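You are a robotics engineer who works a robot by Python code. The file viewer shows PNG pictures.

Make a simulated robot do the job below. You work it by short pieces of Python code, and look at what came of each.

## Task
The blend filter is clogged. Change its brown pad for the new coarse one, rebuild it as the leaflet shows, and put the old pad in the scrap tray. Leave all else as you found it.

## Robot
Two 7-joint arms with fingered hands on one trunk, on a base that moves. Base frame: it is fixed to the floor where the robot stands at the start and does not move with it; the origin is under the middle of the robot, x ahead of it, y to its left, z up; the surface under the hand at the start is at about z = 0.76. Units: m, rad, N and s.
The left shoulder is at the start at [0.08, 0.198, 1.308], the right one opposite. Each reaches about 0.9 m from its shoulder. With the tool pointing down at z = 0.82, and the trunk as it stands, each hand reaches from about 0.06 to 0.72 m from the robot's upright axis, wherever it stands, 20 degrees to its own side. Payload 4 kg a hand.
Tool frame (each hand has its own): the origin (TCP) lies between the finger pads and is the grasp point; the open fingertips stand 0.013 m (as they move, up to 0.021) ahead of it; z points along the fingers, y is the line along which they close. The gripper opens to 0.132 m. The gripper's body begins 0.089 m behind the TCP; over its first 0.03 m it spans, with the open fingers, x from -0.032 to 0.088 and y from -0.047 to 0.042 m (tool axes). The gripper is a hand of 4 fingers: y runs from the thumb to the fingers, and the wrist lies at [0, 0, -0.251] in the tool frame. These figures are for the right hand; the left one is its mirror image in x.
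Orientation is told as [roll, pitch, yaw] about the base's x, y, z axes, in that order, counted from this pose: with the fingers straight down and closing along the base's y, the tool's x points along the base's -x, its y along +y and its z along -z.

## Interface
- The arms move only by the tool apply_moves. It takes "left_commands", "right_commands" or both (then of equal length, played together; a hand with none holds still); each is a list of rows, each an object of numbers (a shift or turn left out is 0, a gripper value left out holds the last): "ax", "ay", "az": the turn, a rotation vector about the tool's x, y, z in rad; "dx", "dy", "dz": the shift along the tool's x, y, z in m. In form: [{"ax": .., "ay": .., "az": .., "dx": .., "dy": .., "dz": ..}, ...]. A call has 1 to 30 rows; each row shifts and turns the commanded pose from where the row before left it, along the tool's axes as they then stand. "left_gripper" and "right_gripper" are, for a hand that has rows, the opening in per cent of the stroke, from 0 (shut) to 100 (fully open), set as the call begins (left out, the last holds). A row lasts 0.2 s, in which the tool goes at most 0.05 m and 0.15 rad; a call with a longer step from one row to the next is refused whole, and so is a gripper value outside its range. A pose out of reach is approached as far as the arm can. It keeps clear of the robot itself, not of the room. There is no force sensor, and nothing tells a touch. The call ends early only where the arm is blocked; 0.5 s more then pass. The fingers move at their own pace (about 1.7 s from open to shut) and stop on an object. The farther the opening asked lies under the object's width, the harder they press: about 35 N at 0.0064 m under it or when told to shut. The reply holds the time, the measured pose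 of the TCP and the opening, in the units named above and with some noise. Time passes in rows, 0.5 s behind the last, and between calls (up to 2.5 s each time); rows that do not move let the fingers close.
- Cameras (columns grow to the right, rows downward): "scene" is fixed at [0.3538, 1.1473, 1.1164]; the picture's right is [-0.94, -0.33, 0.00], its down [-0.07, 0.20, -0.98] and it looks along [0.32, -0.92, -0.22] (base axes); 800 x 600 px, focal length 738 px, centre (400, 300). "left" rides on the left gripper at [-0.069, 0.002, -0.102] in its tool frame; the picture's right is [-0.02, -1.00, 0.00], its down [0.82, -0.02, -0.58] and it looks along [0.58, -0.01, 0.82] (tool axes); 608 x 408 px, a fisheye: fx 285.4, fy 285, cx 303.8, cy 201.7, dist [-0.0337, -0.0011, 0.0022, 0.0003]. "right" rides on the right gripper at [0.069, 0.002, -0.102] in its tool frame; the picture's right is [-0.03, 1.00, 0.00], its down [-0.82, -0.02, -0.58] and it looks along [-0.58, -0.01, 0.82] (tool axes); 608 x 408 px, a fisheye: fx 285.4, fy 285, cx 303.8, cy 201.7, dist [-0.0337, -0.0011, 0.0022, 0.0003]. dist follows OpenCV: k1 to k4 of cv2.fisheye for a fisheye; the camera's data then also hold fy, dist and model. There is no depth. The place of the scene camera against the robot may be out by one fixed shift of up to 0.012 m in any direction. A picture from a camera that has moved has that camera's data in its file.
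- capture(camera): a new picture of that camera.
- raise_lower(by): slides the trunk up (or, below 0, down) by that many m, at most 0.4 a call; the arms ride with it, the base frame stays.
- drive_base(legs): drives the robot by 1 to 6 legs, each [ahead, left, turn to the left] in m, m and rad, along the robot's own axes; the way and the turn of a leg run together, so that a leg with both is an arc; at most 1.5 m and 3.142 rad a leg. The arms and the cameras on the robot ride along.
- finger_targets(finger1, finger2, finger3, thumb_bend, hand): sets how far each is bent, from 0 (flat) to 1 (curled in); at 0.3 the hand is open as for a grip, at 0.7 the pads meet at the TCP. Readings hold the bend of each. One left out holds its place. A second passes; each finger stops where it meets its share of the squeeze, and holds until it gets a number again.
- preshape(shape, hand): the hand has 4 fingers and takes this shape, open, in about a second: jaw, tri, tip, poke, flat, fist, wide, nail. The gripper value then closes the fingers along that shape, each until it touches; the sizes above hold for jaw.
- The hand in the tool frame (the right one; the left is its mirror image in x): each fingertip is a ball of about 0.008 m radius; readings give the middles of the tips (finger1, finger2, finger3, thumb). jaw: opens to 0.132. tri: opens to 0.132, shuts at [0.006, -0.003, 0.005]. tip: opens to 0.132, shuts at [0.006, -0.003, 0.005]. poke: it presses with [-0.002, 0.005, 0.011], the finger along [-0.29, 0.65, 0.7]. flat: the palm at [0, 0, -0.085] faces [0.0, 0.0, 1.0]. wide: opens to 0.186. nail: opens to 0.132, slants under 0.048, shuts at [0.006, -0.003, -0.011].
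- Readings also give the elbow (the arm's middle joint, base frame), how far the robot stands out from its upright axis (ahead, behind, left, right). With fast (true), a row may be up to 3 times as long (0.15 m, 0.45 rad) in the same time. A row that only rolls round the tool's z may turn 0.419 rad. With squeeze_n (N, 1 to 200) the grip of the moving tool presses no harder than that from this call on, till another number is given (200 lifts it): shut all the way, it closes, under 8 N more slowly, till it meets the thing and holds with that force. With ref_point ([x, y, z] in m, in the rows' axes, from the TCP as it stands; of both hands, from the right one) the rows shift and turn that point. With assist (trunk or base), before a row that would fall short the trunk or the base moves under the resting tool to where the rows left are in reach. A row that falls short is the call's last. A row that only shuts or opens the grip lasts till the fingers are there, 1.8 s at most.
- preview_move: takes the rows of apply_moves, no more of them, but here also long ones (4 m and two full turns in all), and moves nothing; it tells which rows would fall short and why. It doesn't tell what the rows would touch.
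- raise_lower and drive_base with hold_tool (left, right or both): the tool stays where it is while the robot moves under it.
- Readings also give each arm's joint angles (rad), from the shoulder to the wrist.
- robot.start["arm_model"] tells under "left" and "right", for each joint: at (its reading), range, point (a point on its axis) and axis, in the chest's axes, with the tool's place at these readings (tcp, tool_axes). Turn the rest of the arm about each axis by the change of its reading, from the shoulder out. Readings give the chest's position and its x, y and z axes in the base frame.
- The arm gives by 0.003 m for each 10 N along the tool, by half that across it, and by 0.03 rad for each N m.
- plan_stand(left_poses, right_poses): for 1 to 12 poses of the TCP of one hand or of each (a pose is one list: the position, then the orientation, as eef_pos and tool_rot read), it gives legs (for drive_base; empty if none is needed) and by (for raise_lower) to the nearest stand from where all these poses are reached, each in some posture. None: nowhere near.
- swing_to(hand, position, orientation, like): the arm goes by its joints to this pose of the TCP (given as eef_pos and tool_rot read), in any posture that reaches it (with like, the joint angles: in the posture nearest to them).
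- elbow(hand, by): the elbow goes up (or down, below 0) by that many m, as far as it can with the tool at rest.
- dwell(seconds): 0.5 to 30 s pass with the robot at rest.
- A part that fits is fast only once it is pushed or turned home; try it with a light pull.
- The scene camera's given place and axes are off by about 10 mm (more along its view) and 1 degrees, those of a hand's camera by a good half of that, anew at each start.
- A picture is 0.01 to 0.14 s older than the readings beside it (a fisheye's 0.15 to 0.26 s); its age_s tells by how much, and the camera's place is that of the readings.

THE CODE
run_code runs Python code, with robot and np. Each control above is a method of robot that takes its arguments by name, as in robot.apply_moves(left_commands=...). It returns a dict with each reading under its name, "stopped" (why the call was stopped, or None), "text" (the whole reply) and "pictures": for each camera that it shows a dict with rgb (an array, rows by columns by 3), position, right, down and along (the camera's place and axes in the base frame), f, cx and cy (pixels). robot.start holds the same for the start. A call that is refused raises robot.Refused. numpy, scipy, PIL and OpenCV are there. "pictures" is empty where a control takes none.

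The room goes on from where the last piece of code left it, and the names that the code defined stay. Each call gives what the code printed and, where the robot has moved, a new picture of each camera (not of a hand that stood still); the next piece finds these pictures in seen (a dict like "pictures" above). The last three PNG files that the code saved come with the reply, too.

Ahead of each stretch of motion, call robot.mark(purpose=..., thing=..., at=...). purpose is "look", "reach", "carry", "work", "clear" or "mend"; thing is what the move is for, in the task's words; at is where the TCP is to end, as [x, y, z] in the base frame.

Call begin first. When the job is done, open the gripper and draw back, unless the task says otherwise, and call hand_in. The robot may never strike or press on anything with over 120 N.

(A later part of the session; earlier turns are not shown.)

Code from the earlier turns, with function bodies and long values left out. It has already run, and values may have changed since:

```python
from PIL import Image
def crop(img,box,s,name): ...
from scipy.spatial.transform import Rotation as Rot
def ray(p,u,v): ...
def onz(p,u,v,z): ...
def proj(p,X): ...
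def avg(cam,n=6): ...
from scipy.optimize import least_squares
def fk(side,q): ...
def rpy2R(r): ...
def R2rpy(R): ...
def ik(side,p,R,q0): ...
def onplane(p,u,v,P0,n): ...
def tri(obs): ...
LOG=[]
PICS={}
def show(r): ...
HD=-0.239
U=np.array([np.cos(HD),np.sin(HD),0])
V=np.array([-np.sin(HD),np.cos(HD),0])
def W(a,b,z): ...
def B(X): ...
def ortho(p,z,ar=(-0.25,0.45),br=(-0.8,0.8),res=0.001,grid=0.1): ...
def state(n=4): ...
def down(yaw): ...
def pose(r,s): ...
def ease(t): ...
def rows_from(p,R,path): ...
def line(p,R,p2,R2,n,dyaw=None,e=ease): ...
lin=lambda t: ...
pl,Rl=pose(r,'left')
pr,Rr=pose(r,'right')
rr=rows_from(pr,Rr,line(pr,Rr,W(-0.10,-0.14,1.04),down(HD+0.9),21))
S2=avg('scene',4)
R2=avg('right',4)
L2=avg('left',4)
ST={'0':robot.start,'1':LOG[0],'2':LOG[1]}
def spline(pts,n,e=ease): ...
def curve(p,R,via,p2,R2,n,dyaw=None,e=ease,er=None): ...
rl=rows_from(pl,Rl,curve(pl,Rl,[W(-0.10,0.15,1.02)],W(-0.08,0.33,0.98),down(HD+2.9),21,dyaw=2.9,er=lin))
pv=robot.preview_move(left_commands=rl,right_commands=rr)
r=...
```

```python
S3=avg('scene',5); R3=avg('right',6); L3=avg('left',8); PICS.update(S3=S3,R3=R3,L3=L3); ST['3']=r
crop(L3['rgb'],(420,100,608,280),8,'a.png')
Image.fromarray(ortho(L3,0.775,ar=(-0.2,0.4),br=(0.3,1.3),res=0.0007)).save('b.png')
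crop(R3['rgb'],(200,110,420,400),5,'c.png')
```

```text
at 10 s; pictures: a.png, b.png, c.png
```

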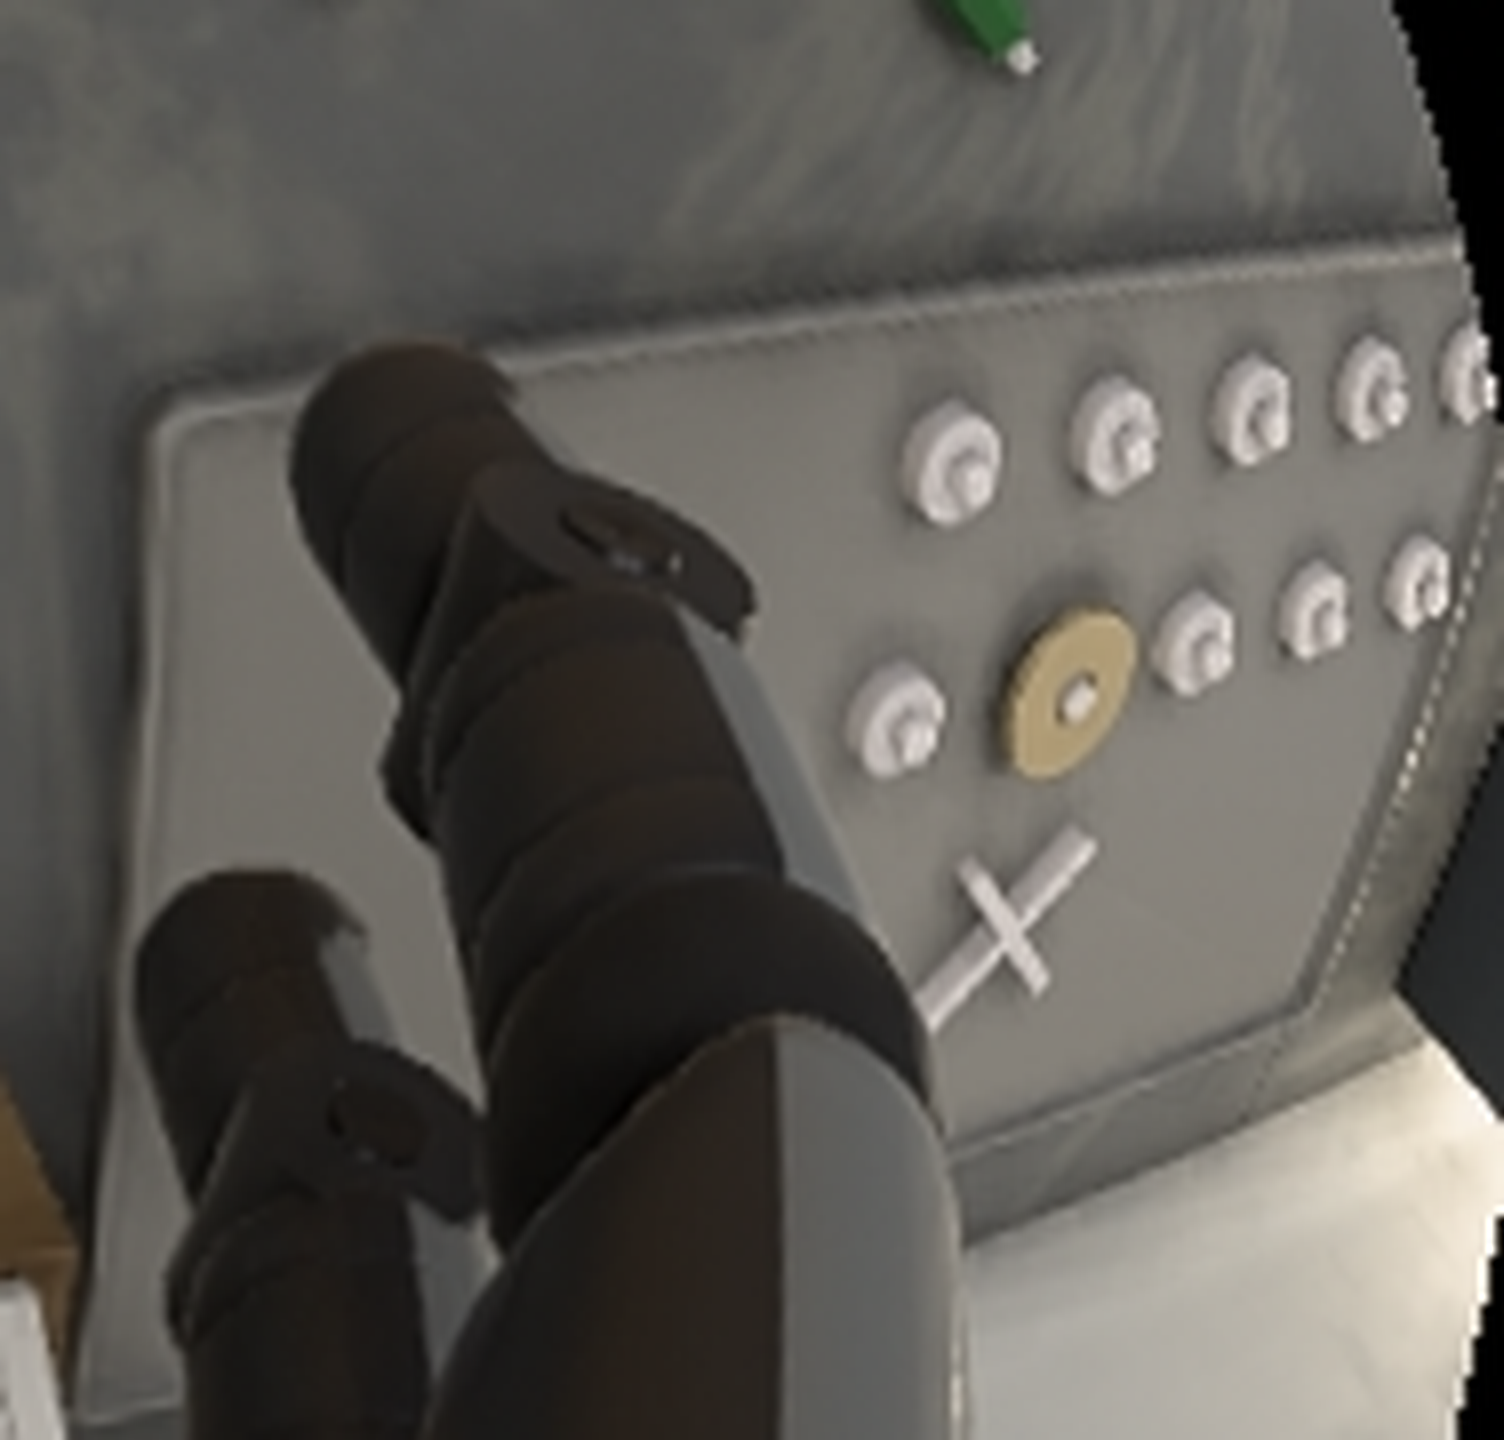

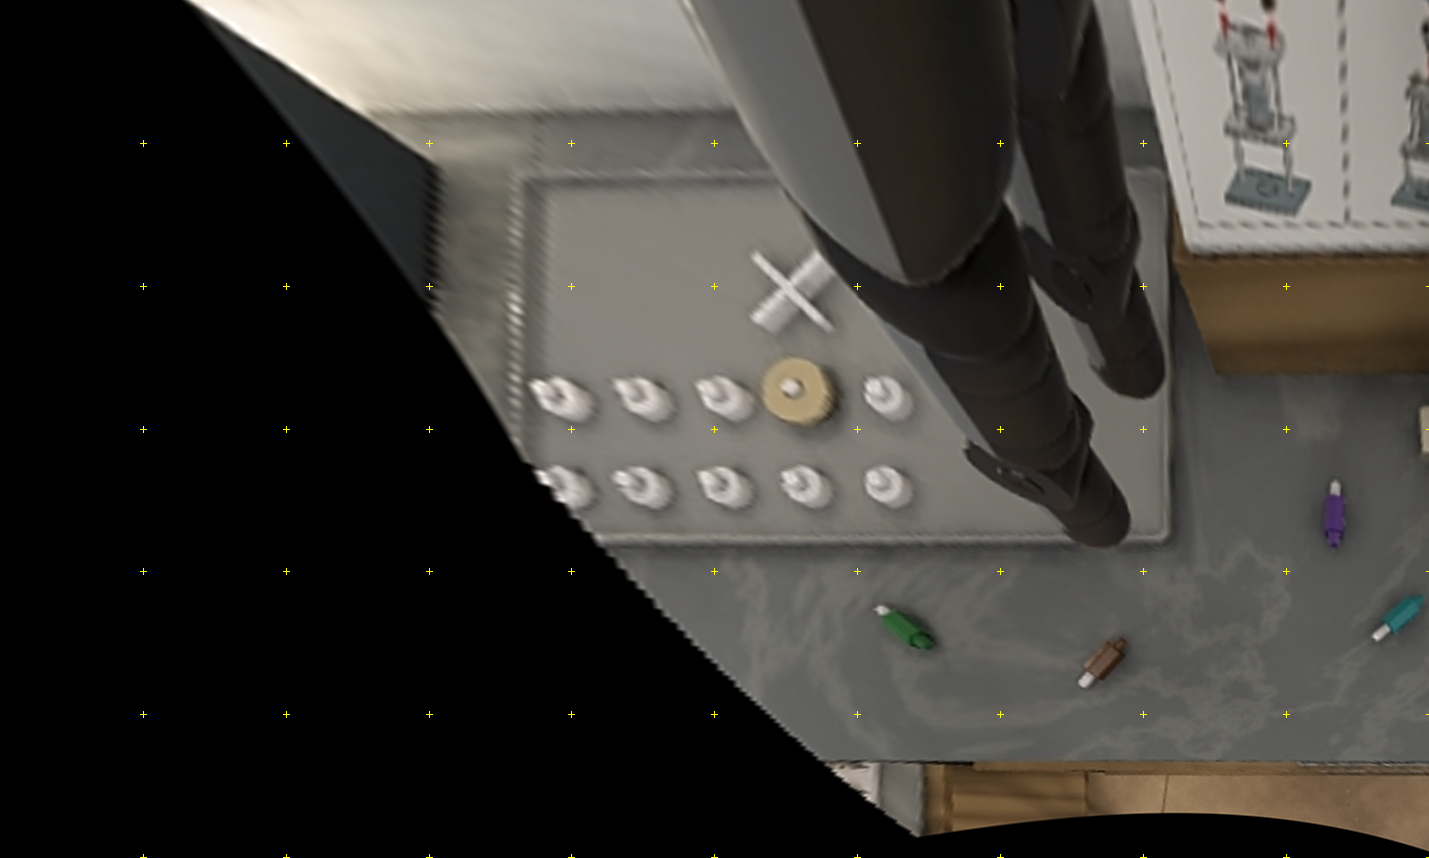

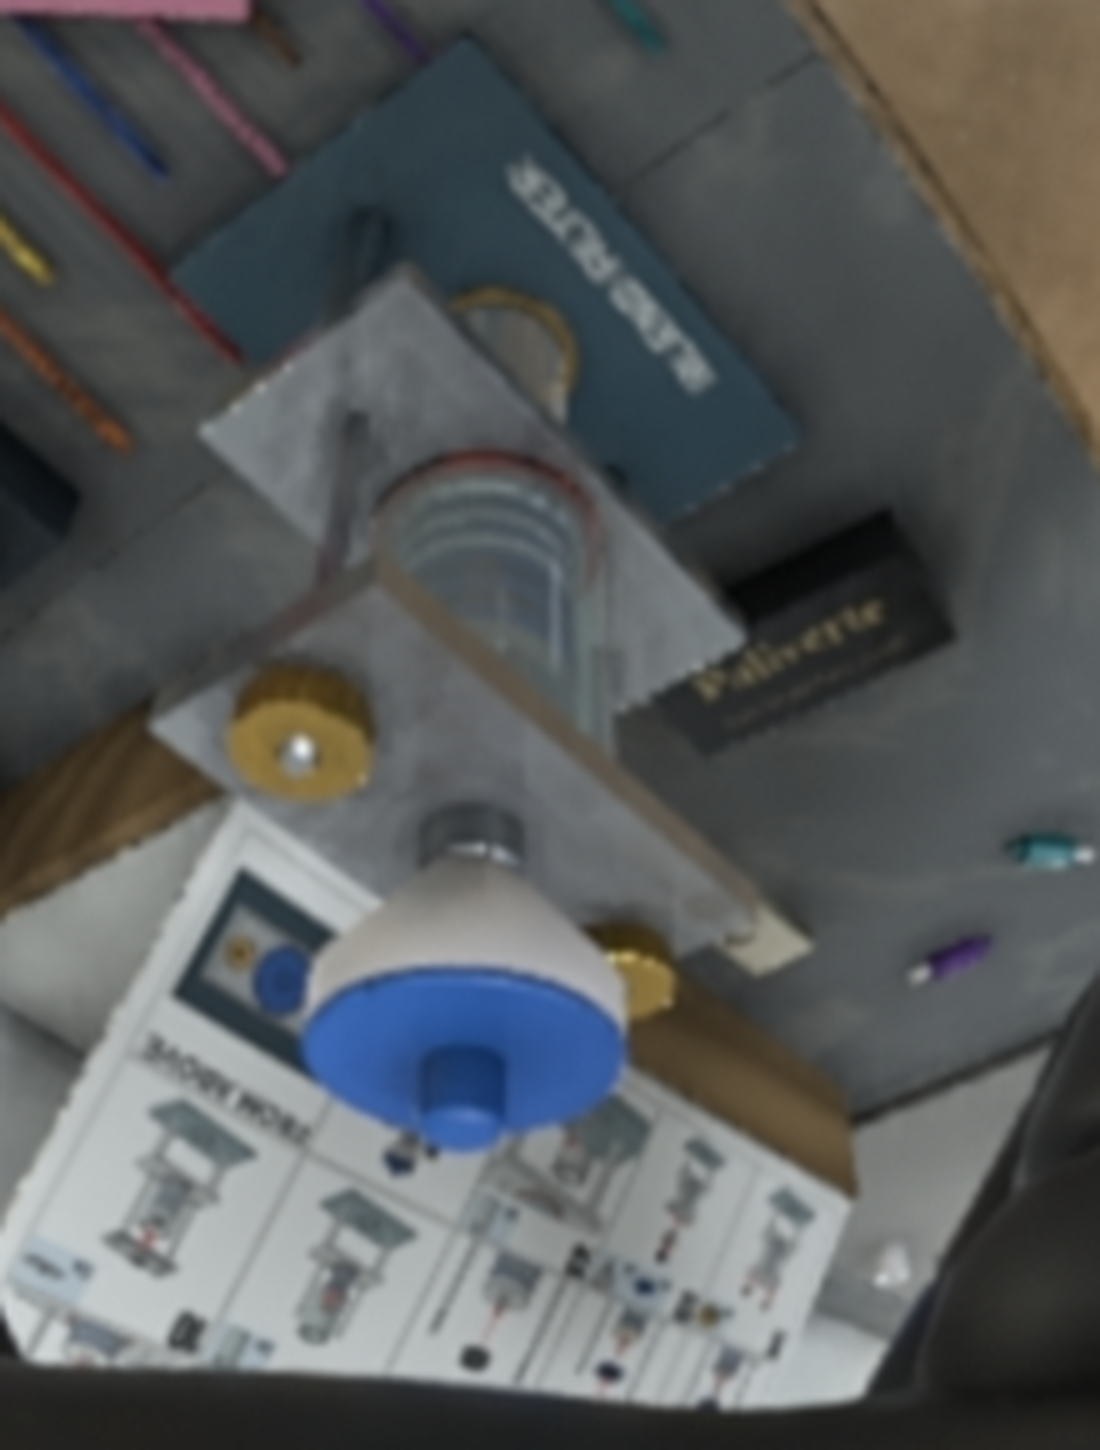

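```python
from PIL import ImageDraw
def zoom(p,c,half,s,marks=(),tick=10):
    img=p['rgb'] if isinstance(p,dict) else p
    hw,hh=(half,half) if np.isscalar(half) else half
    x0,y0=int(round(c[0]))-hw,int(round(c[1]))-hh
    im=Image.fromarray(img).crop((x0,y0,x0+2*hw,y0+2*hh)).resize((2*hw*s,2*hh*s),Image.BICUBIC)
    d=ImageDraw.Draw(im)
    for x in range((x0//tick+1)*tick,x0+2*hw,tick):
        d.line([((x-x0)*s,0),((x-x0)*s,8)],fill=(255,255,0)); d.text(((x-x0)*s+2,8),str(x),fill=(255,255,0))
    for y in range((y0//tick+1)*tick,y0+2*hh,tick):
        d.line([(0,(y-y0)*s),(8,(y-y0)*s)],fill=(255,255,0)); d.text((10,(y-y0)*s-5),str(y),fill=(255,255,0))
    for m in marks:
        m=np.atleast_2d(m); q=(m-[x0,y0])*s
        if len(m)==1:
            x,y=q[0]; d.line([(x-5,y),(x+5,y)],fill=(255,0,0)); d.line([(x,y-5),(x,y+5)],fill=(255,0,0))
        else:
            for x,y in q: d.ellipse([x-0.8,y-0.8,x+0.8,y+0.8],fill=(255,0,0))
    return im
def montage(ims,cols,name):
    w=max(i.width for i in ims)+4; h=max(i.height for i in ims)+4
    M=Image.new('RGB',(w*cols,h*((len(ims)+cols-1)//cols)))
    for k,i in enumerate(ims): M.paste(i,((k%cols)*w,(k//cols)*h))
    M.save(name)
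def tips(r,s):
    p,R=pose(r,s); return p+np.array(r[s+'_fingertips'])@R.T
def sphere(p,X,rad,n=24):
    d=X-np.array(p['position']); d=d/np.linalg.norm(d); e1=np.cross(d,[0.3,0.2,1]); e1/=np.linalg.norm(e1); e2=np.cross(d,e1)
    t=np.linspace(0,2*np.pi,n,endpoint=False)[:,None]
    return proj(p,X+rad*(np.cos(t)*e1+np.sin(t)*e2))
ims=[]
for k in '0123':
    for s in ['left','right']:
        p=PICS['S'+k]; T=tips(ST[k],s); uv=proj(p,T)
        if k=='3' and s=='left':
            for j in [(0,1),(2,3)]: ims.append(zoom(p,uv[list(j)].mean(0),(55,30),6,[sphere(p,t,0.008) for t in T]))
        else: ims.append(zoom(p,uv.mean(0),(55,30),6,[sphere(p,t,0.008) for t in T]))
montage(ims,3,'a.png')
ims=[]
for nm,k,s in [('R3','3','right'),('L3','3','left')]:
    p=PICS[nm]; T=tips(ST[k],s); uv=proj(p,T)
    for j in range(4): ims.append(zoom(p,uv[j],30,7,[sphere(p,t,0.008) for t in T]))
montage(ims,4,'b.png')
```

```text
at 10 s; pictures: a.png, b.png
```

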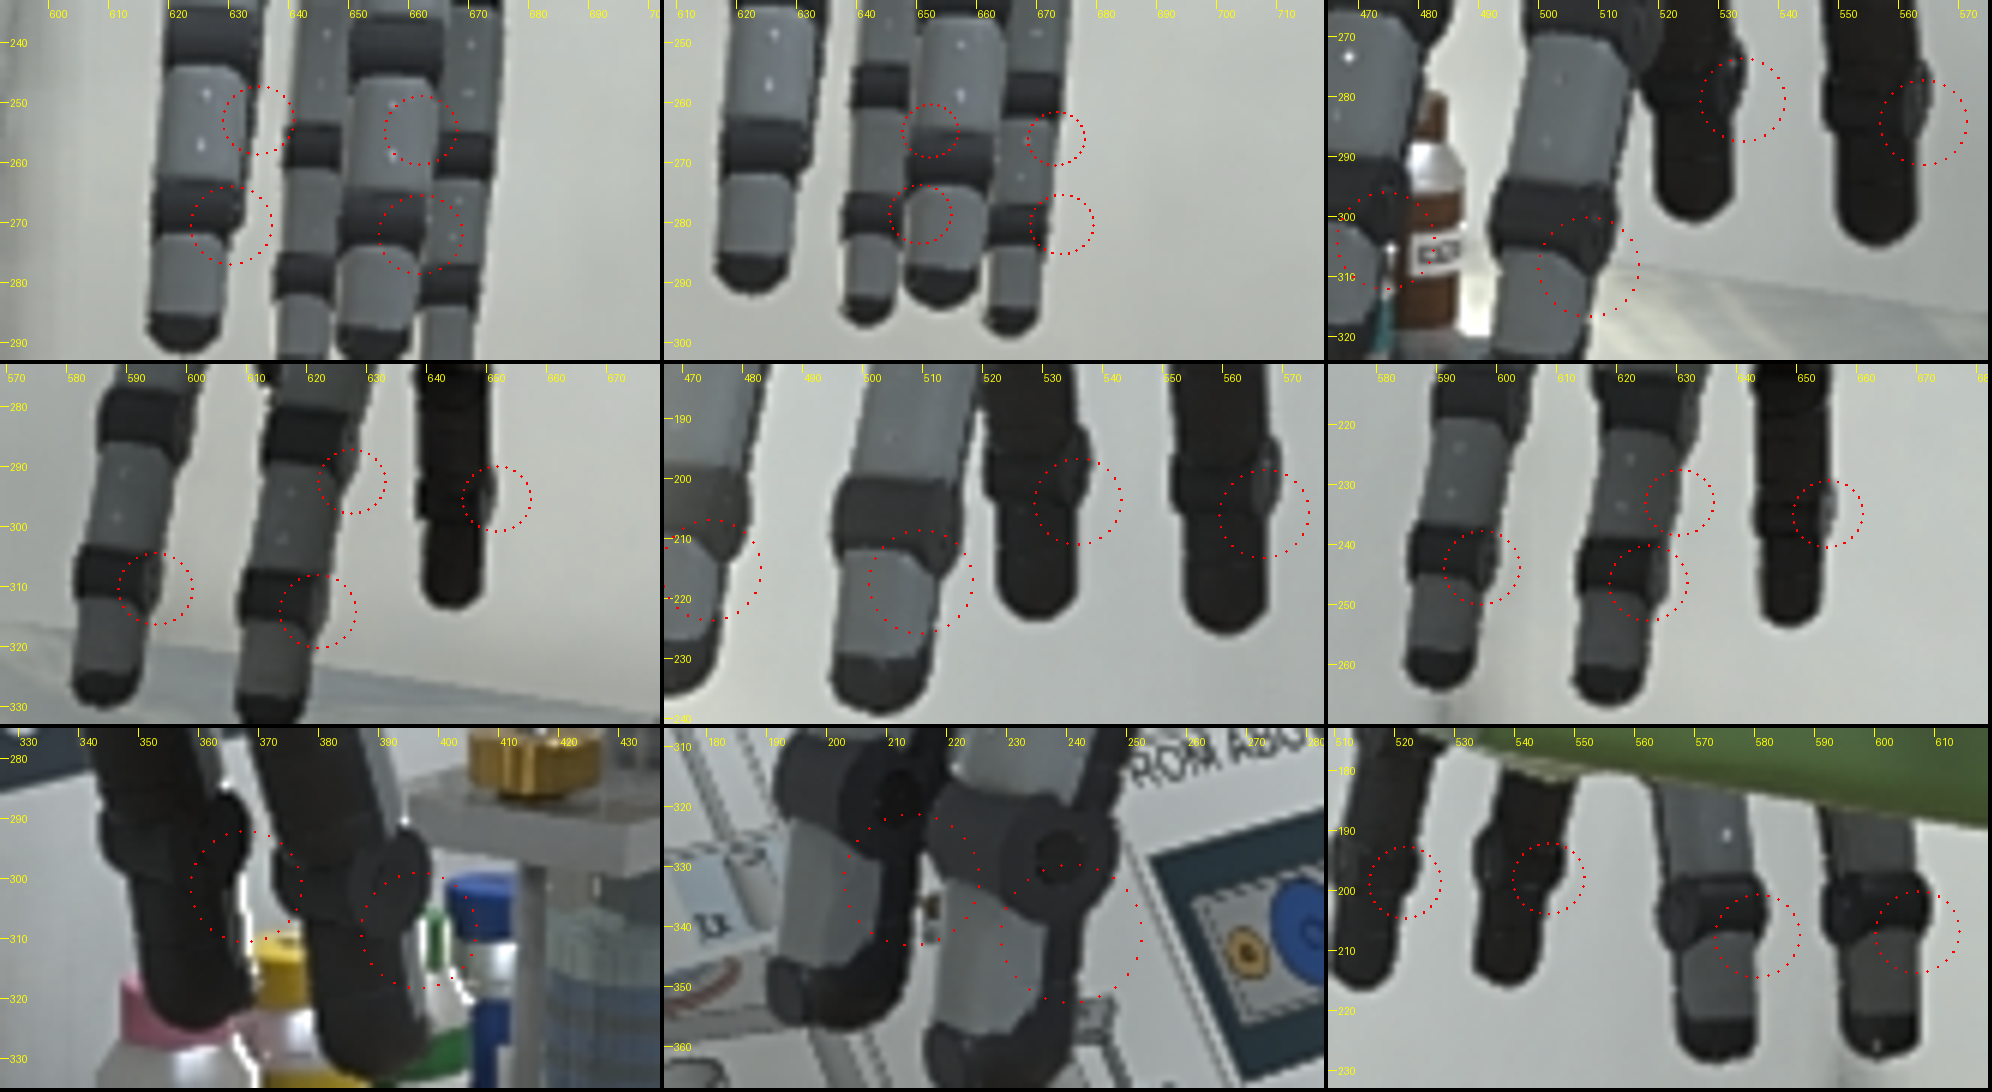

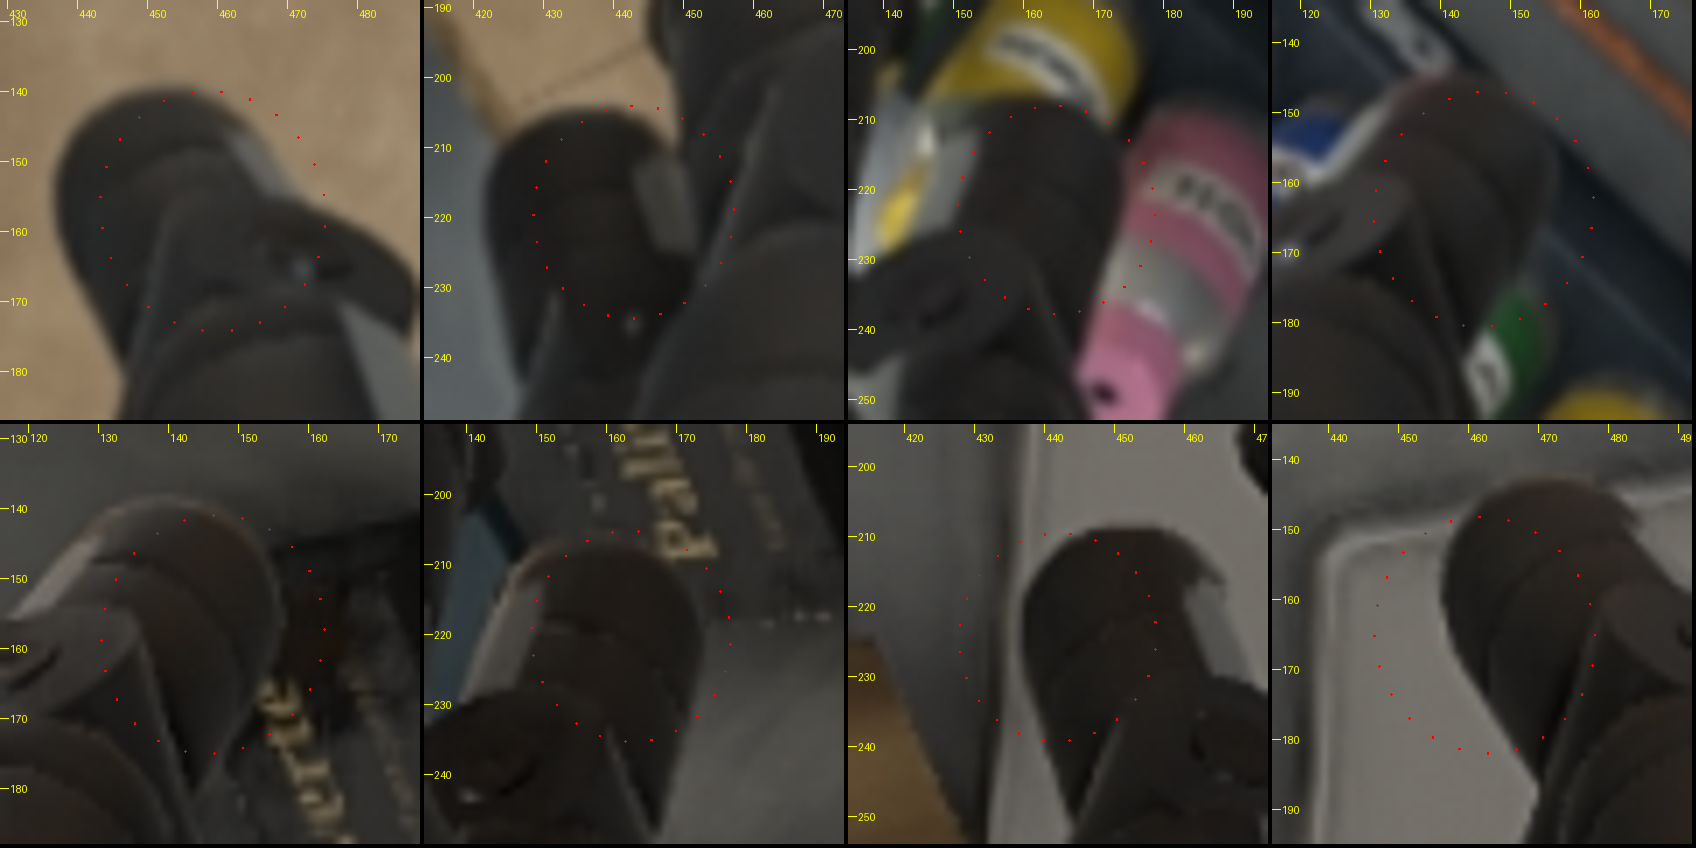

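```python
from scipy.ndimage import map_coordinates, gaussian_filter
def samp(img,uv):
    uv=np.asarray(uv); f=img.astype(float)
    return np.stack([map_coordinates(f[...,c],[uv[...,1]-0.5,uv[...,0]-0.5],order=1,mode='nearest') for c in range(3)],-1)
def edge_along(img,P,N,w=3,step=0.2):
    t=np.arange(-w,w+1e-6,step); uv=P[:,None,:]+t[None,:,None]*N[:,None,:]
    g=samp(img,uv); g=gaussian_filter(g,(0,2.5,0),mode='nearest'); d=np.linalg.norm(np.gradient(g,axis=1),axis=2)/step
    k=d[:,1:-1].argmax(1)+1; i=np.arange(len(P)); y0,y1,y2=d[i,k-1],d[i,k],d[i,k+1]
    off=np.clip(0.5*(y0-y2)/(y0-2*y1+y2-1e-9),-1,1); tt=t[k]+off*step
    return P+tt[:,None]*N,y1
def fit_tip(p,X,guess,angs=(10,170)):
    ring=sphere(p,X,0.008,72); c0=proj(p,X)[0]; rel=ring-c0
    a=np.degrees(np.arctan2(rel[:,1],rel[:,0]))%360; rel=rel[((a-angs[0])%360)<=((angs[1]-angs[0])%360)]
    N=rel/np.linalg.norm(rel,axis=1)[:,None]; c=np.array(guess,float)
    for it in range(5):
        E,s=edge_along(p['rgb'],c+rel,N,w=3 if it<2 else 1.6)
        d=((E-c-rel)*N).sum(1); sol=least_squares(lambda x:N@x-d,[0,0],loss='soft_l1',f_scale=0.2); c=c+sol.x
    return c,np.std(sol.fun),np.median(s)
TIPOBS=[]
sel=[('0','left',[0,1]),('0','right',[0,1]),('1','left',[1,2,3]),('1','right',[0,1,3]),('2','left',[0,1,2,3]),('2','right',[0,1,3]),('3','left',[0,1,2,3]),('3','right',[0,1,2,3])]
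ims=[]
for k,s,js in sel:
    p=PICS['S'+k]; T=tips(ST[k],s)
    for j in js:
        c,sd,st=fit_tip(p,T[j],proj(p,T[j])[0]+[-8,13])
        print(k,s,j,c.round(1),(c-proj(p,T[j])[0]).round(1),round(sd,2),round(st))
        if sd<0.35: TIPOBS.append(('S'+k,T[j],c))
FE={'base_nr':{'S0':(503.5,414.5),'R3':(294,117),'R0':(545.5,242),'L1':(456.5,38),'L2':(424,31)},
'base_nl':{'S0':(439.5,456),'R3':(360,196.4),'R0':(581,250.5),'L1':(294,17),'L2':(296.5,20),'R1':(541,203.5)},
'base_fr':{'R3':(234,165),'R0':(507,291),'R2':(405,235)},
'plat_nl':{'S0':(428.6,374.6),'R3':(349,238),'R1':(561,268)},
'plat_nr':{'S0':(485.6,348.4),'R3':(281.6,162.4),'L1':(497,15),'L2':(447,12.5)},
'top_nr':{'S0':(481.6,276.8),'R3':(276,226.6),'R1':(516,363)},
'top_nl':{'S0':(431,291.6),'R3':(352,293)},
'rod_r':{'S0':(456.6,263.6),'R3':(260,260.4)},
'knob':{'S0':(438.2,224),'R3':(292.4,335.6),'R2':(537.5,348)},
'tealtip':{'S0':(260.5,571),'L3':(320,118),'L2':(110,39),'L1':(73,48.5)},
'purpletip':{'S0':(148.5,544.5),'L3':(355,193),'R3':(383,305),'R1':(595,249)},
}
ims=[]
for n,o in FE.items():
    for k,uv in o.items():
        im=zoom(PICS[k],uv,12,10,[uv],tick=5); ImageDraw.Draw(im).text((60,225),n+' '+k,fill=(0,255,0)); ims.append(im)
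montage(ims,8,'a.png')
```

```text
0 left 0 [622.7 285.6] [-7.9 15. ] 0.15 127
0 left 1 [654.2 287.9] [-7.9 15.8] 0.23 128
0 right 0 [665.6 294.2] [-8.7 13.8] 0.22 123
0 right 1 [641.7 292.4] [-9.  13.7] 0.33 126
1 left 1 [499.3 323.6] [-9.2 15.2] 0.31 135
1 left 2 [556.5 297.9] [-7.7 13.5] 0.16 120
1 left 3 [526.  294.1] [-8.2 13.4] 0.12 134
1 right 0 [613.9 328.5] [-8.1 14.2] 0.2 101
1 right 1 [586.4 324.5] [-8.5 14. ] 0.17 95
1 right 3 [644.3 308.5] [-7.5 13. ] 0.18 135
2 left 0 [467.7 228.2] [-7.2 12.8] 0.19 145
2 left 1 [502.9 231.1] [-7.  13.8] 0.17 135
2 left 2 [560.8 218.7] [-6.2 12.7] 0.15 125
2 left 3 [529.3 216.6] [-6.7 12.6] 0.18 134
2 right 0 [618.8 260.9] [-6.6 14.4] 0.14 135
2 right 1 [590.6 258.3] [-7.  14.3] 0.13 118
2 right 3 [649.  248.3] [-6.3 13.3] 0.25 144
3 left 0 [389.2 324.4] [-7.6 15.6] 0.58 67
3 left 1 [360.  316.4] [-8.1 15. ] 0.36 60
3 left 2 [201.4 347.4] [-12.9  15.1] 0.66 80
3 left 3 [228.3 358.4] [-12.6  17.1] 0.7 79
3 right 0 [601.4 221.6] [-5.9 14.5] 0.18 119
3 right 1 [574.  222.2] [-6.6 14.6] 0.22 127
3 right 2 [514.6 210.7] [-7.2 12. ] 0.19 137
3 right 3 [538.7 210.2] [-7.  12.1] 0.17 136
at 10 s; pictures: a.png
```

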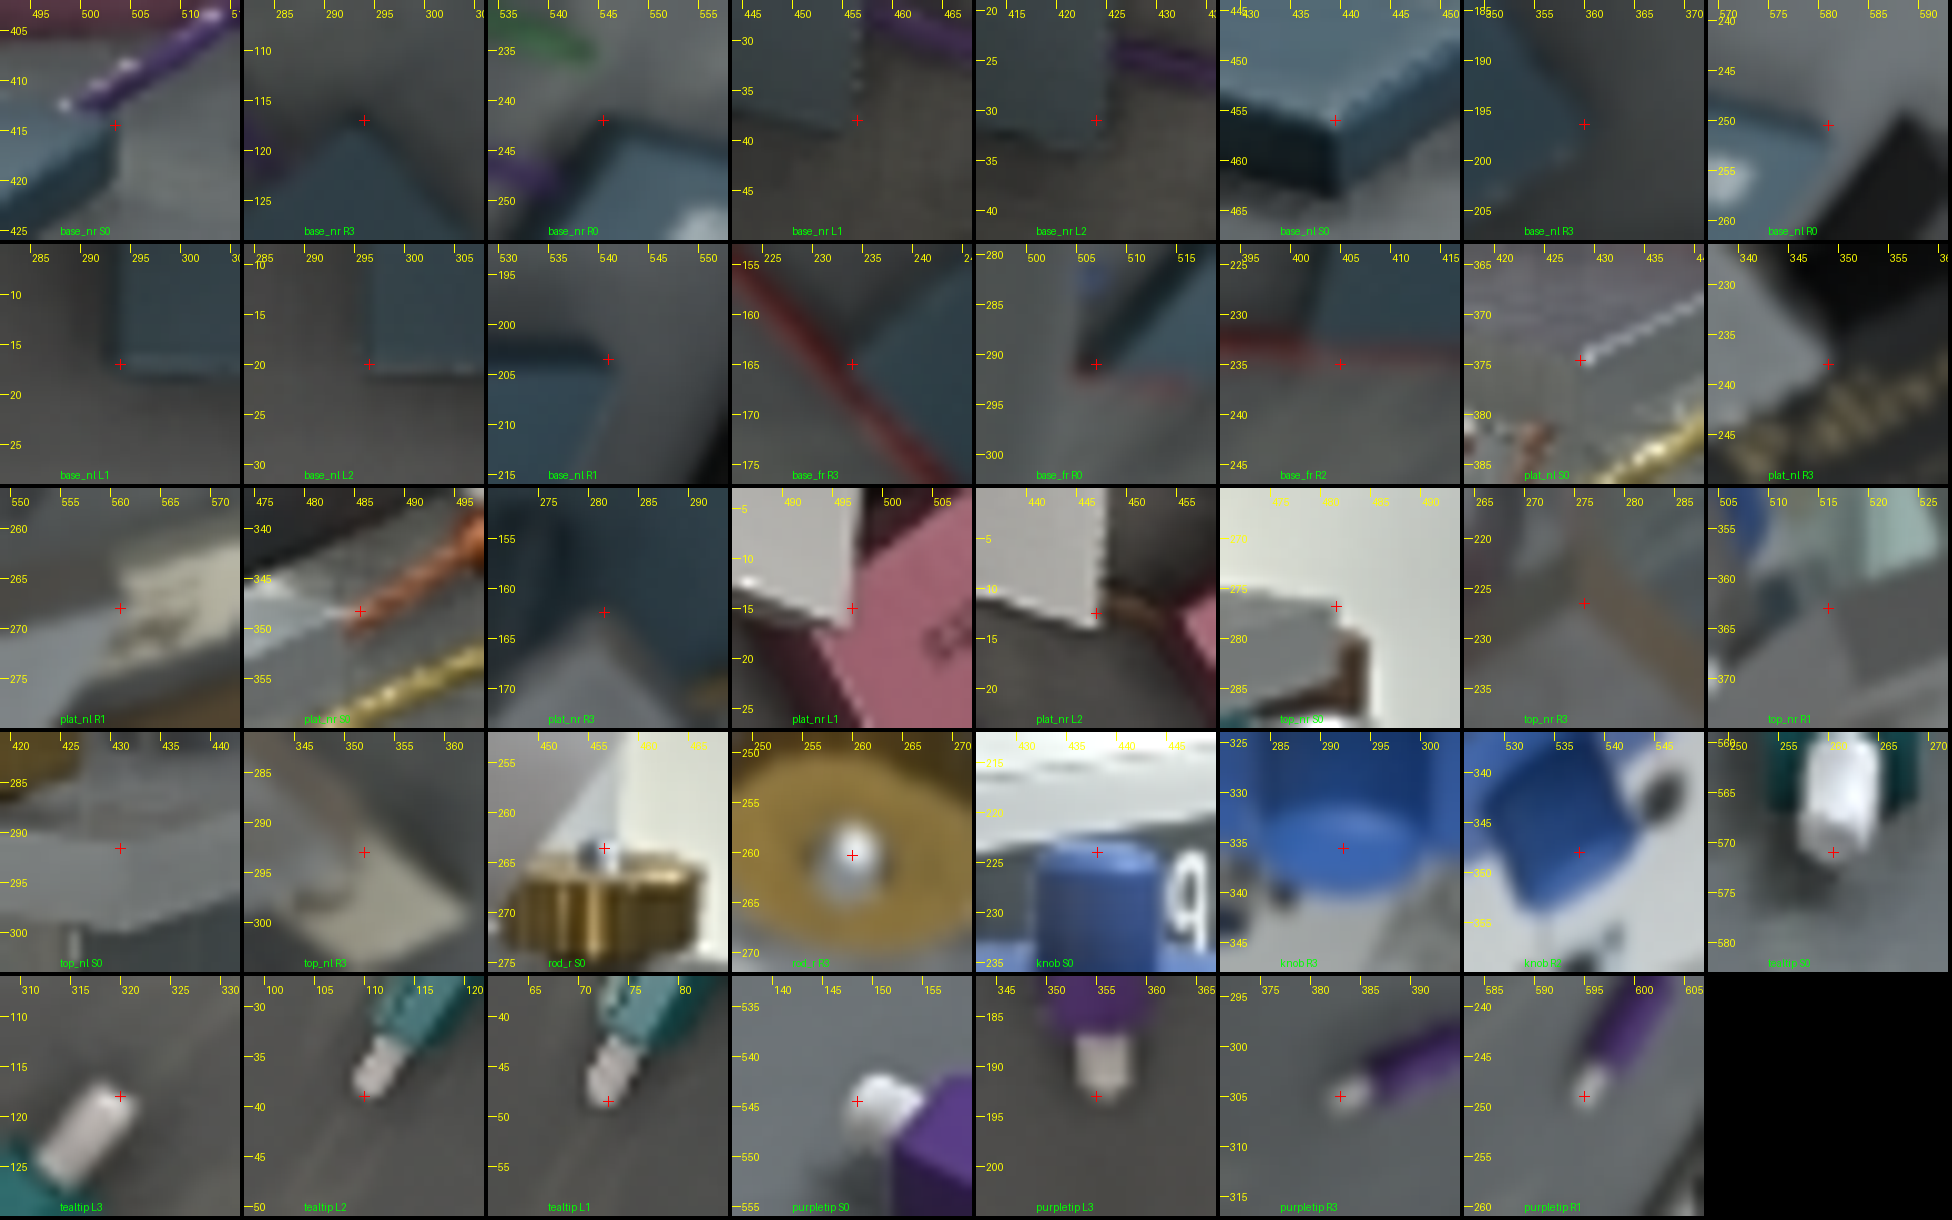

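```python
FE={'base_nr':{'S0':(503.3,414.8),'R3':(293.8,117.5),'R0':(547,243.3),'L1':(456.5,39.8),'L2':(424.5,34)},
'base_nl':{'S0':(439.7,457.3),'R3':(360,198.3),'R0':(581,252.3),'L1':(293.7,18),'L2':(296.3,21.2),'R1':(541.8,204.5)},
'base_fr':{'R3':(233.5,165),'R0':(508,291)},
'plat_nl':{'S0':(428.4,374.9),'R3':(349.2,238.8),'R1':(561,267.2)},
'plat_nr':{'S0':(485.3,348.6),'R3':(281.6,164),'L1':(496.7,17),'L2':(447,14.2)},
'top_nr':{'S0':(481.6,277),'R3':(275.8,227)},
'top_nl':{'S0':(430.8,291.6),'R3':(351.5,294.5)},
'rod_r':{'S0':(456.3,263.6),'R3':(259.8,261)},
'knob':{'S0':(438.1,224.2),'R3':(292.3,336.3),'R2':(537.3,349.3)},
'tealtip':{'S0':(261.2,564.5),'L3':(316.7,121.8),'L2':(111.7,35.7),'L1':(74,45.6)},
'purpletip':{'S0':(151.5,545.2),'L3':(355.5,189.7),'R3':(384.5,304.5),'R1':(595.6,247.6)},
}
HT=[]
for nm,k,s,js in [('R0','0','right',[0,1,2,3]),('R1','1','right',[0,2,3]),('R3','3','right',[0,1]),('L0','0','left',[0,1,2,3]),('L2','2','left',[0,1,2,3])]:
    p=PICS[nm]; T=tips(ST[k],s)
    for j in js:
        c0=proj(p,T[j])[0]; g=c0+([-7,-1] if s=='right' else ([-6,-1] if c0[0]<300 else [9,-3]))
        c,sd,st=fit_tip(p,T[j],g,(170,280) if c0[0]>300 else (260,370))
        print(nm,j,c.round(1),(c-c0).round(1),round(sd,2),round(st))
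        if sd<0.4: HT.append((nm,T[j],c))
CAL={'S':np.zeros(6),'R':np.zeros(6),'L':np.zeros(6)}
def cor(p,d):
    Rc=np.stack([p['right'],p['down'],p['along']],1); u_,_,vt=np.linalg.svd(Rc); Rc=u_@vt
    q=dict(p); q['position']=np.array(p['position'])+Rc@d[:3]; R2=Rc@Rot.from_rotvec(d[3:6]).as_matrix()
    q['right'],q['down'],q['along']=R2.T; return q
def BA(FE,known,wk=1.5,verbose=True):
    names=list(FE); X0=[tri([(cor(PICS[k],CAL[k[0]]),*uv) for k,uv in FE[n].items()])[0] for n in names]
    keys=sorted({k for o in FE.values() for k in o}|{k[0] for k in known})
    byk={k:([i for i,n in enumerate(names) if k in FE[n]],np.array([FE[n][k] for n in names if k in FE[n]]).reshape(-1,2)) for k in keys}
    kn={k:(np.array([o[1] for o in known if o[0]==k]).reshape(-1,3),np.array([o[2] for o in known if o[0]==k]).reshape(-1,2)) for k in keys}
    def f(x,ret=False):
        c=dict(S=x[:6],R=x[6:12],L=x[12:18]); X=x[18:].reshape(-1,3); out=[]; rep={}
        for k in keys:
            q=cor(PICS[k],c[k[0]]); i,uv=byk[k]
            if len(i): e=proj(q,X[i])-uv; out.append(e.ravel()/0.6); rep[k]=np.sqrt((e**2).mean()).round(2)
            if len(kn[k][0]): e=proj(q,kn[k][0])-kn[k][1]; out.append(e.ravel()/(0.5 if k[0]=='S' else wk)); rep[k+'t']=np.sqrt((e**2).mean()).round(2)
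        out.append(x[:18]/np.r_[[0.015]*3,[0.02]*3,[0.006]*3,[0.012]*3,[0.006]*3,[0.012]*3])
        return rep if ret else np.concatenate(out)
    s=least_squares(f,np.r_[CAL['S'],CAL['R'],CAL['L'],np.ravel(X0)],loss='soft_l1',x_scale=0.01)
    CAL.update(S=s.x[:6],R=s.x[6:12],L=s.x[12:18]); X=dict(zip(names,s.x[18:].reshape(-1,3)))
    if verbose:
        print({k:float(v) for k,v in f(s.x,True).items()}); 
        sd=np.sqrt(np.diag(np.linalg.inv(s.jac.T@s.jac)))
        for i,k in enumerate('SRL'): print(k,CAL[k].round(4),sd[6*i:6*i+6].round(4))
    return X
np.set_printoptions(suppress=True,linewidth=160)
X=BA(FE,TIPOBS+HT)
for n in X: print(n,X[n].round(4),B(X[n]).round(4))
```

```text
R0 0 [453.  157.2] [-7.9  2.4] 0.17 16
R0 1 [437.2 219.6] [-7.3  2.2] 0.23 11
R0 2 [160.8 220.9] [-4.2 -0.7] 0.16 53
R0 3 [140.6 161.4] [-5.9 -0.4] 0.27 40
R1 0 [452.9 157.6] [-10.3   4.4] 0.14 13
R1 2 [159.3 216.5] [-9.5 -2.4] 0.75 24
R1 3 [140.6 161.4] [-10.4   2.3] 0.21 56
R3 0 [452.8 156.7] [-6.7 -0.4] 0.15 51
R3 1 [435.8 219.4] [-7.2  0.1] 0.16 41
L0 0 [140. 156.] [-5.7  1.9] 0.16 84
L0 1 [159.7 221.4] [-3.1  4.3] 0.1 84
L0 2 [454.2 215. ] [11.4 -5.6] 0.76 5
L0 3 [472.2 159.4] [ 9.2 -1.3] 0.21 82
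L2 0 [140.2 155.6] [-5.8  1.5] 0.22 81
L2 1 [160.  221.2] [-2.6  5.3] 0.09 80
L2 2 [453.8 215.7] [16.3 -4.5] 0.88 3
L2 3 [465.6 161.2] [8.4 0. ] 0.73 6
{'L0t': 0.66, 'L1': 0.34, 'L2': 0.61, 'L2t': 0.67, 'L3': 0.19, 'R0': 0.3, 'R0t': 1.06, 'R1': 1.34, 'R1t': 3.98, 'R2': 0.17, 'R3': 0.59, 'R3t': 2.24, 'S0': 0.33, 'S0t': 0.46, 'S1t': 0.54, 'S2t': 0.51, 'S3t': 0.49}
S [-0.0007 -0.0084  0.0127  0.0058  0.0141 -0.0167] [0.001  0.0011 0.0019 0.0015 0.0013 0.0015]
R [ 0.0035 -0.0005 -0.0022 -0.0011  0.0008 -0.0139] [0.0006 0.0006 0.0007 0.0027 0.0025 0.0016]
L [-0.0001 -0.0013  0.007  -0.0027 -0.0083  0.0159] [0.0008 0.0006 0.0007 0.0029 0.003  0.0027]
base_nr [0.5204 0.2125 0.771 ] [-0.0603 -0.1099  0.771 ]
base_nl [0.563  0.3762 0.7718] [-0.0577  0.0592  0.7718]
base_fr [0.6329 0.1833 0.7721] [ 0.0559 -0.1117  0.7721]
plat_nl [0.5857 0.3543 0.8612] [-0.0304  0.0433  0.8612]
plat_nr [0.5487 0.2196 0.8602] [-0.0344 -0.0963  0.8602]
top_nr [0.5553 0.2276 0.9562] [-0.0299 -0.0869  0.9562]
top_nl [0.5871 0.3479 0.9571] [-0.0275  0.0375  0.9571]
rod_r [0.5872 0.2325 0.9711] [-0.0002 -0.0747  0.9711]
knob [0.6    0.2798 1.0258] [ 0.0011 -0.0257  1.0258]
tealtip [0.646  0.6365 0.77  ] [-0.0387  0.3318  0.77  ]
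purpletip [0.752  0.6419 0.7691] [0.0631 0.3621 0.7691]
at 10 s; pictures: none, as the robot has not moved
```

```python
def camR(p):
    u_,_,vt=np.linalg.svd(np.stack([p['right'],p['down'],p['along']],1)); return u_@vt
MNT={}
for s in ['left','right']:
    ts=[];Rs=[]
    for k in '0123':
        r=ST[k]
        if s in r['pictures']:
            p,R=pose(r,s); c=r['pictures'][s]; ts.append(R.T@(c['position']-p)); Rs.append(R.T@camR(c))
    print(s,np.round(ts,4)); MNT[s]=(np.mean(ts,0),Rot.from_matrix(Rs).mean().as_matrix()); print(Rot.from_matrix(np.array(Rs)@MNT[s][1].T).as_rotvec().round(4))
def tool_from(p,s):
    t,Rm=MNT[s]; R=camR(p)@Rm.T; return np.array(p['position'])-R@t,R
for i in range(5):
    c=robot.capture(camera='left')['pictures']['left']; p,R=tool_from(c,'left'); print(p.round(4),R2rpy(R).round(4))
for k in '0123':
    for s in ['left','right']:
        p,R=tool_from(PICS[s[0].upper()+k],s); print(k,s,(p-pose(ST[k],s)[0]).round(4),(R2rpy(R)-ST[k][s+'_tool_rot']).round(4))
```

```text
left [[-0.0682  0.0022 -0.1021]]
[[ 0. -0. -0.]]
right [[ 0.0687  0.0021 -0.1014]]
[[0. 0. 0.]]
[0.6031 0.644  0.9818] [ 0.0025 -0.0041  2.6633]
[0.6031 0.644  0.9818] [ 0.0025 -0.0041  2.6633]
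[0.6031 0.644  0.9818] [ 0.0025 -0.0041  2.6633]
[0.6031 0.644  0.9818] [ 0.0025 -0.0041  2.6633]
[0.6031 0.644  0.9818] [ 0.0025 -0.0041  2.6633]
0 left [-0. -0.  0.] [-0.  0. -0.]
0 right [ 0. -0.  0.] [-0.  0. -0.]
1 left [0.0002 0.0019 0.0009] [ 0.0008 -0.0006  0.0044]
1 right [-0.0001 -0.0019  0.0015] [-0.0034 -0.0028  0.0005]
2 left [ 0.0011 -0.0019  0.0026] [-0.0004  0.001   0.0042]
2 right [-0.0027 -0.0019 -0.0004] [-0.0045  0.0003  0.0011]
3 left [-0.0017  0.001  -0.0005] [ 0.0035 -0.0021  0.0003]
3 right [-0.0013 -0.0002  0.    ] [-0.0016 -0.0017  0.0007]
at 10 s; pictures: none, as the robot has not moved
```

```python
def tips2(k,s):
    p,R=tool_from(PICS[s[0].upper()+k],s); return p+np.array(ST[k][s+'_fingertips'])@R.T
meta=[]
for k,s,js in sel:
    p=PICS['S'+k]; T=tips(ST[k],s); T2=tips2(k,s)
    for j in js:
        c,sd,st=fit_tip(p,T[j],proj(p,T[j])[0]+[-8,13])
        if sd<0.35: meta.append((k,s,j,T[j],T2[j],c))
for col in [3,4]:
    def f(d): return np.concatenate([(proj(cor(PICS['S0'],d),m[col])[0]-m[5]) for m in meta]+[d/np.r_[[0.015]*3,[0.02]*3]*0.5])
    s=least_squares(f,np.zeros(6),x_scale=0.01); e=s.fun[:-6].reshape(-1,2); print(col,s.x.round(4),e.std(0))
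    for kk in sorted({(m[0],m[1]) for m in meta}): print('  ',kk,e[[ (m[0],m[1])==kk for m in meta]].mean(0).round(2))
print({k:{a:b for a,b in v.items() if a!='rgb'} for k,v in seen.items()})
```

```text
3 [ 0.0003 -0.0088  0.011   0.0048  0.0128 -0.0187] [0.43539826 0.54460326]
   ('0', 'left') [ 0.46 -0.35]
   ('0', 'right') [ 0.68 -0.04]
   ('1', 'left') [0.16 0.16]
   ('1', 'right') [-0.33  0.4 ]
   ('2', 'left') [-0.08  0.4 ]
   ('2', 'right') [-0.55 -0.12]
   ('3', 'right') [ 0.06 -0.54]
4 [-0.0022 -0.0111  0.0082  0.0044  0.0148 -0.0125] [0.75008679 0.65043314]
   ('0', 'left') [-0.03 -0.09]
   ('0', 'right') [-0.13 -0.39]
   ('1', 'left') [-0.06  0.89]
   ('1', 'right') [-0.43 -0.77]
   ('2', 'left') [-0.69 -0.68]
   ('2', 'right') [0.9  0.53]
   ('3', 'right') [0.48 0.44]
{'scene': {'position': array([0.3538, 1.1473, 1.1164]), 'right': array([-0.9431, -0.3324,  0.    ]), 'down': array([-0.0716,  0.2031, -0.9765]), 'along': array([ 0.3246, -0.921 , -0.2153]), 'f': 737.8, 'cx': 400.0, 'cy': 300.0, 'age_s': 0.08}, 'right': {'position': array([0.4164, 0.1507, 1.1423]), 'right': array([-0.5914,  0.8064,  0.0002]), 'down': array([0.6601, 0.4839, 0.5746]), 'along': array([ 0.4632,  0.34  , -0.8185]), 'f': 285.4, 'cx': 303.8, 'cy': 201.7, 'fy': 285.0, 'dist': array([-0.0337, -0.0011,  0.0022,  0.0003]), 'model': 'fisheye', 'age_s': 0.189}, 'left': {'position': array([0.542 , 0.6735, 1.0842]), 'right': array([ 0.4407,  0.8976, -0.0015]), 'down': array([ 0.7353, -0.36  ,  0.5742]), 'along': array([ 0.5149, -0.2542, -0.8187]), 'f': 285.4, 'cx': 303.8, 'cy': 201.7, 'fy': 285.0, 'dist': array([-0.0337, -0.0011,  0.0022,  0.0003]), 'model': 'fisheye', 'age_s': 0.165}}
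at 10 s; pictures: none, as the robot has not moved
```

```python
print(MNT['left'][1].round(4),MNT['right'][1].round(4))
Mx=np.diag([-1.,1,1])
Rr_=MNT['right'][1]; Rl_=MNT['left'][1]
# nominal mounts (mirror images), averaged
Rm=Rot.from_matrix([Rr_,Mx@Rl_@np.diag([-1.,1,1])]).mean().as_matrix()
MNT['right']=(np.array([0.0688,0.002,-0.1018]),Rm); MNT['left']=(np.array([-0.0688,0.002,-0.1018]),Mx@Rm@np.diag([-1.,1,1]))
def with_pose(pic,s,p,R):
    q=dict(pic); t,Rm=MNT[s]; q['position']=p+R@t; q['right'],q['down'],q['along']=(R@Rm).T; q['tool']=(p,R); q['side']=s; return q
def fuse(pic,s,r,w=0.7):
    p,R=pose(r,s); p2,R2=tool_from(pic,s)
    return with_pose(pic,s,w*p+(1-w)*p2,Rot.from_matrix([R,R2]).mean(weights=[w,1-w]).as_matrix())
RAW=dict(PICS)
for k in '0123':
    for s in ['left','right']: PICS[s[0].upper()+k]=fuse(RAW[s[0].upper()+k],s,ST[k])
def tipsP(pic,r): p,R=pic['tool']; return p+np.array(r[pic['side']+'_fingertips'])@R.T
HT=[]
for nm,k,s,js in [('R0','0','right',[0,2,3]),('R3','3','right',[0,1]),('L0','0','left',[0,1,3]),('L3','3','left',[0,2,3])]:
    p=PICS[nm]; T=tipsP(p,ST[k])
    for j in js:
        c0=proj(p,T[j])[0]; g=c0+([-7,-1] if s=='right' else ([-6,-1] if c0[0]<300 else [9,-3]))
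        c,sd,st=fit_tip(p,T[j],g,(170,280) if c0[0]>300 else (260,370))
        print(nm,j,c.round(1),(c-c0).round(1),round(sd,2),round(st))
        if sd<0.4: HT.append((nm,T[j],c))
X=BA(FE,TIPOBS+HT)
for n in X: print(n,X[n].round(4),B(X[n]).round(4))
def CP(k): return cor(PICS[k],CAL[k[0]])
def circ(c,r,n=48):
    t=np.linspace(0,2*np.pi,n,endpoint=False)[:,None]; return np.array(c)+r*(np.cos(t)*U+np.sin(t)*V)
zoom(CP('S0'),(437,265),(55,50),14,[]).save('a.png')
zoom(CP('S0'),(437,330),(55,45),14,[]).save('b.png')
```

```text
[[-0.0219  0.8161  0.5774]
 [-0.9998 -0.0174 -0.0134]
 [-0.0009 -0.5776  0.8163]] [[-0.0259 -0.8163 -0.5771]
 [ 0.9997 -0.0222 -0.0134]
 [-0.0019 -0.5772  0.8166]]
R0 0 [452.9 157.2] [-7.7  2.3] 0.17 16
R0 2 [160.8 220.9] [-4.6  0. ] 0.16 53
R0 3 [140.6 161.4] [-6.6  0.2] 0.26 40
R3 0 [452.7 156.7] [-7.9  1.8] 0.13 51
R3 1 [435.8 219.5] [-8.4  2.1] 0.16 41
L0 0 [140. 156.] [-5.6  0.8] 0.16 83
L0 1 [159.8 221.4] [-2.9  3.4] 0.1 84
L0 3 [472.2 159.4] [ 9.4 -3.1] 0.21 82
L3 0 [140.5 157.3] [-5.   2.1] 0.44 17
L3 2 [450.8 223.5] [8.5 1.3] 0.16 65
L3 3 [471.9 159.8] [ 9.1 -2.7] 0.11 38
{'L0t': 0.53, 'L1': 0.91, 'L2': 1.13, 'L3': 0.28, 'L3t': 0.79, 'R0': 0.39, 'R0t': 1.35, 'R1': 0.81, 'R2': 0.21, 'R3': 0.47, 'R3t': 0.58, 'S0': 0.27, 'S0t': 0.46, 'S1t': 0.54, 'S2t': 0.55, 'S3t': 0.45}
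S [-0.0005 -0.0079  0.0104  0.0064  0.0133 -0.0161] [0.001  0.0012 0.002  0.0015 0.0014 0.0016]
R [ 0.0042 -0.0004 -0.0021  0.0004 -0.0023 -0.012 ] [0.0006 0.0006 0.0007 0.0029 0.0024 0.0017]
L [-0.0006 -0.0004  0.007   0.0019 -0.0056  0.0153] [0.0008 0.0006 0.0006 0.0027 0.0035 0.0026]
base_nr [0.5212 0.2124 0.7702] [-0.0595 -0.1098  0.7702]
base_nl [0.5637 0.3749 0.7707] [-0.0567  0.0581  0.7707]
base_fr [0.6337 0.1826 0.7711] [ 0.0569 -0.1121  0.7711]
plat_nl [0.5861 0.3544 0.8608] [-0.03    0.0435  0.8608]
plat_nr [0.5491 0.2194 0.8603] [-0.034  -0.0964  0.8603]
top_nr [0.5559 0.2274 0.9563] [-0.0294 -0.087   0.9563]
top_nl [0.5878 0.3474 0.9571] [-0.0268  0.0371  0.9571]
rod_r [0.5877 0.2322 0.9713] [ 0.0004 -0.0748  0.9713]
knob [0.6005 0.2794 1.0262] [ 0.0017 -0.026   1.0262]
tealtip [0.6471 0.6364 0.7687] [-0.0375  0.332   0.7687]
purpletip [0.7532 0.6424 0.7682] [0.0642 0.3629 0.7682]
at 10 s; pictures: a.png, b.png
```

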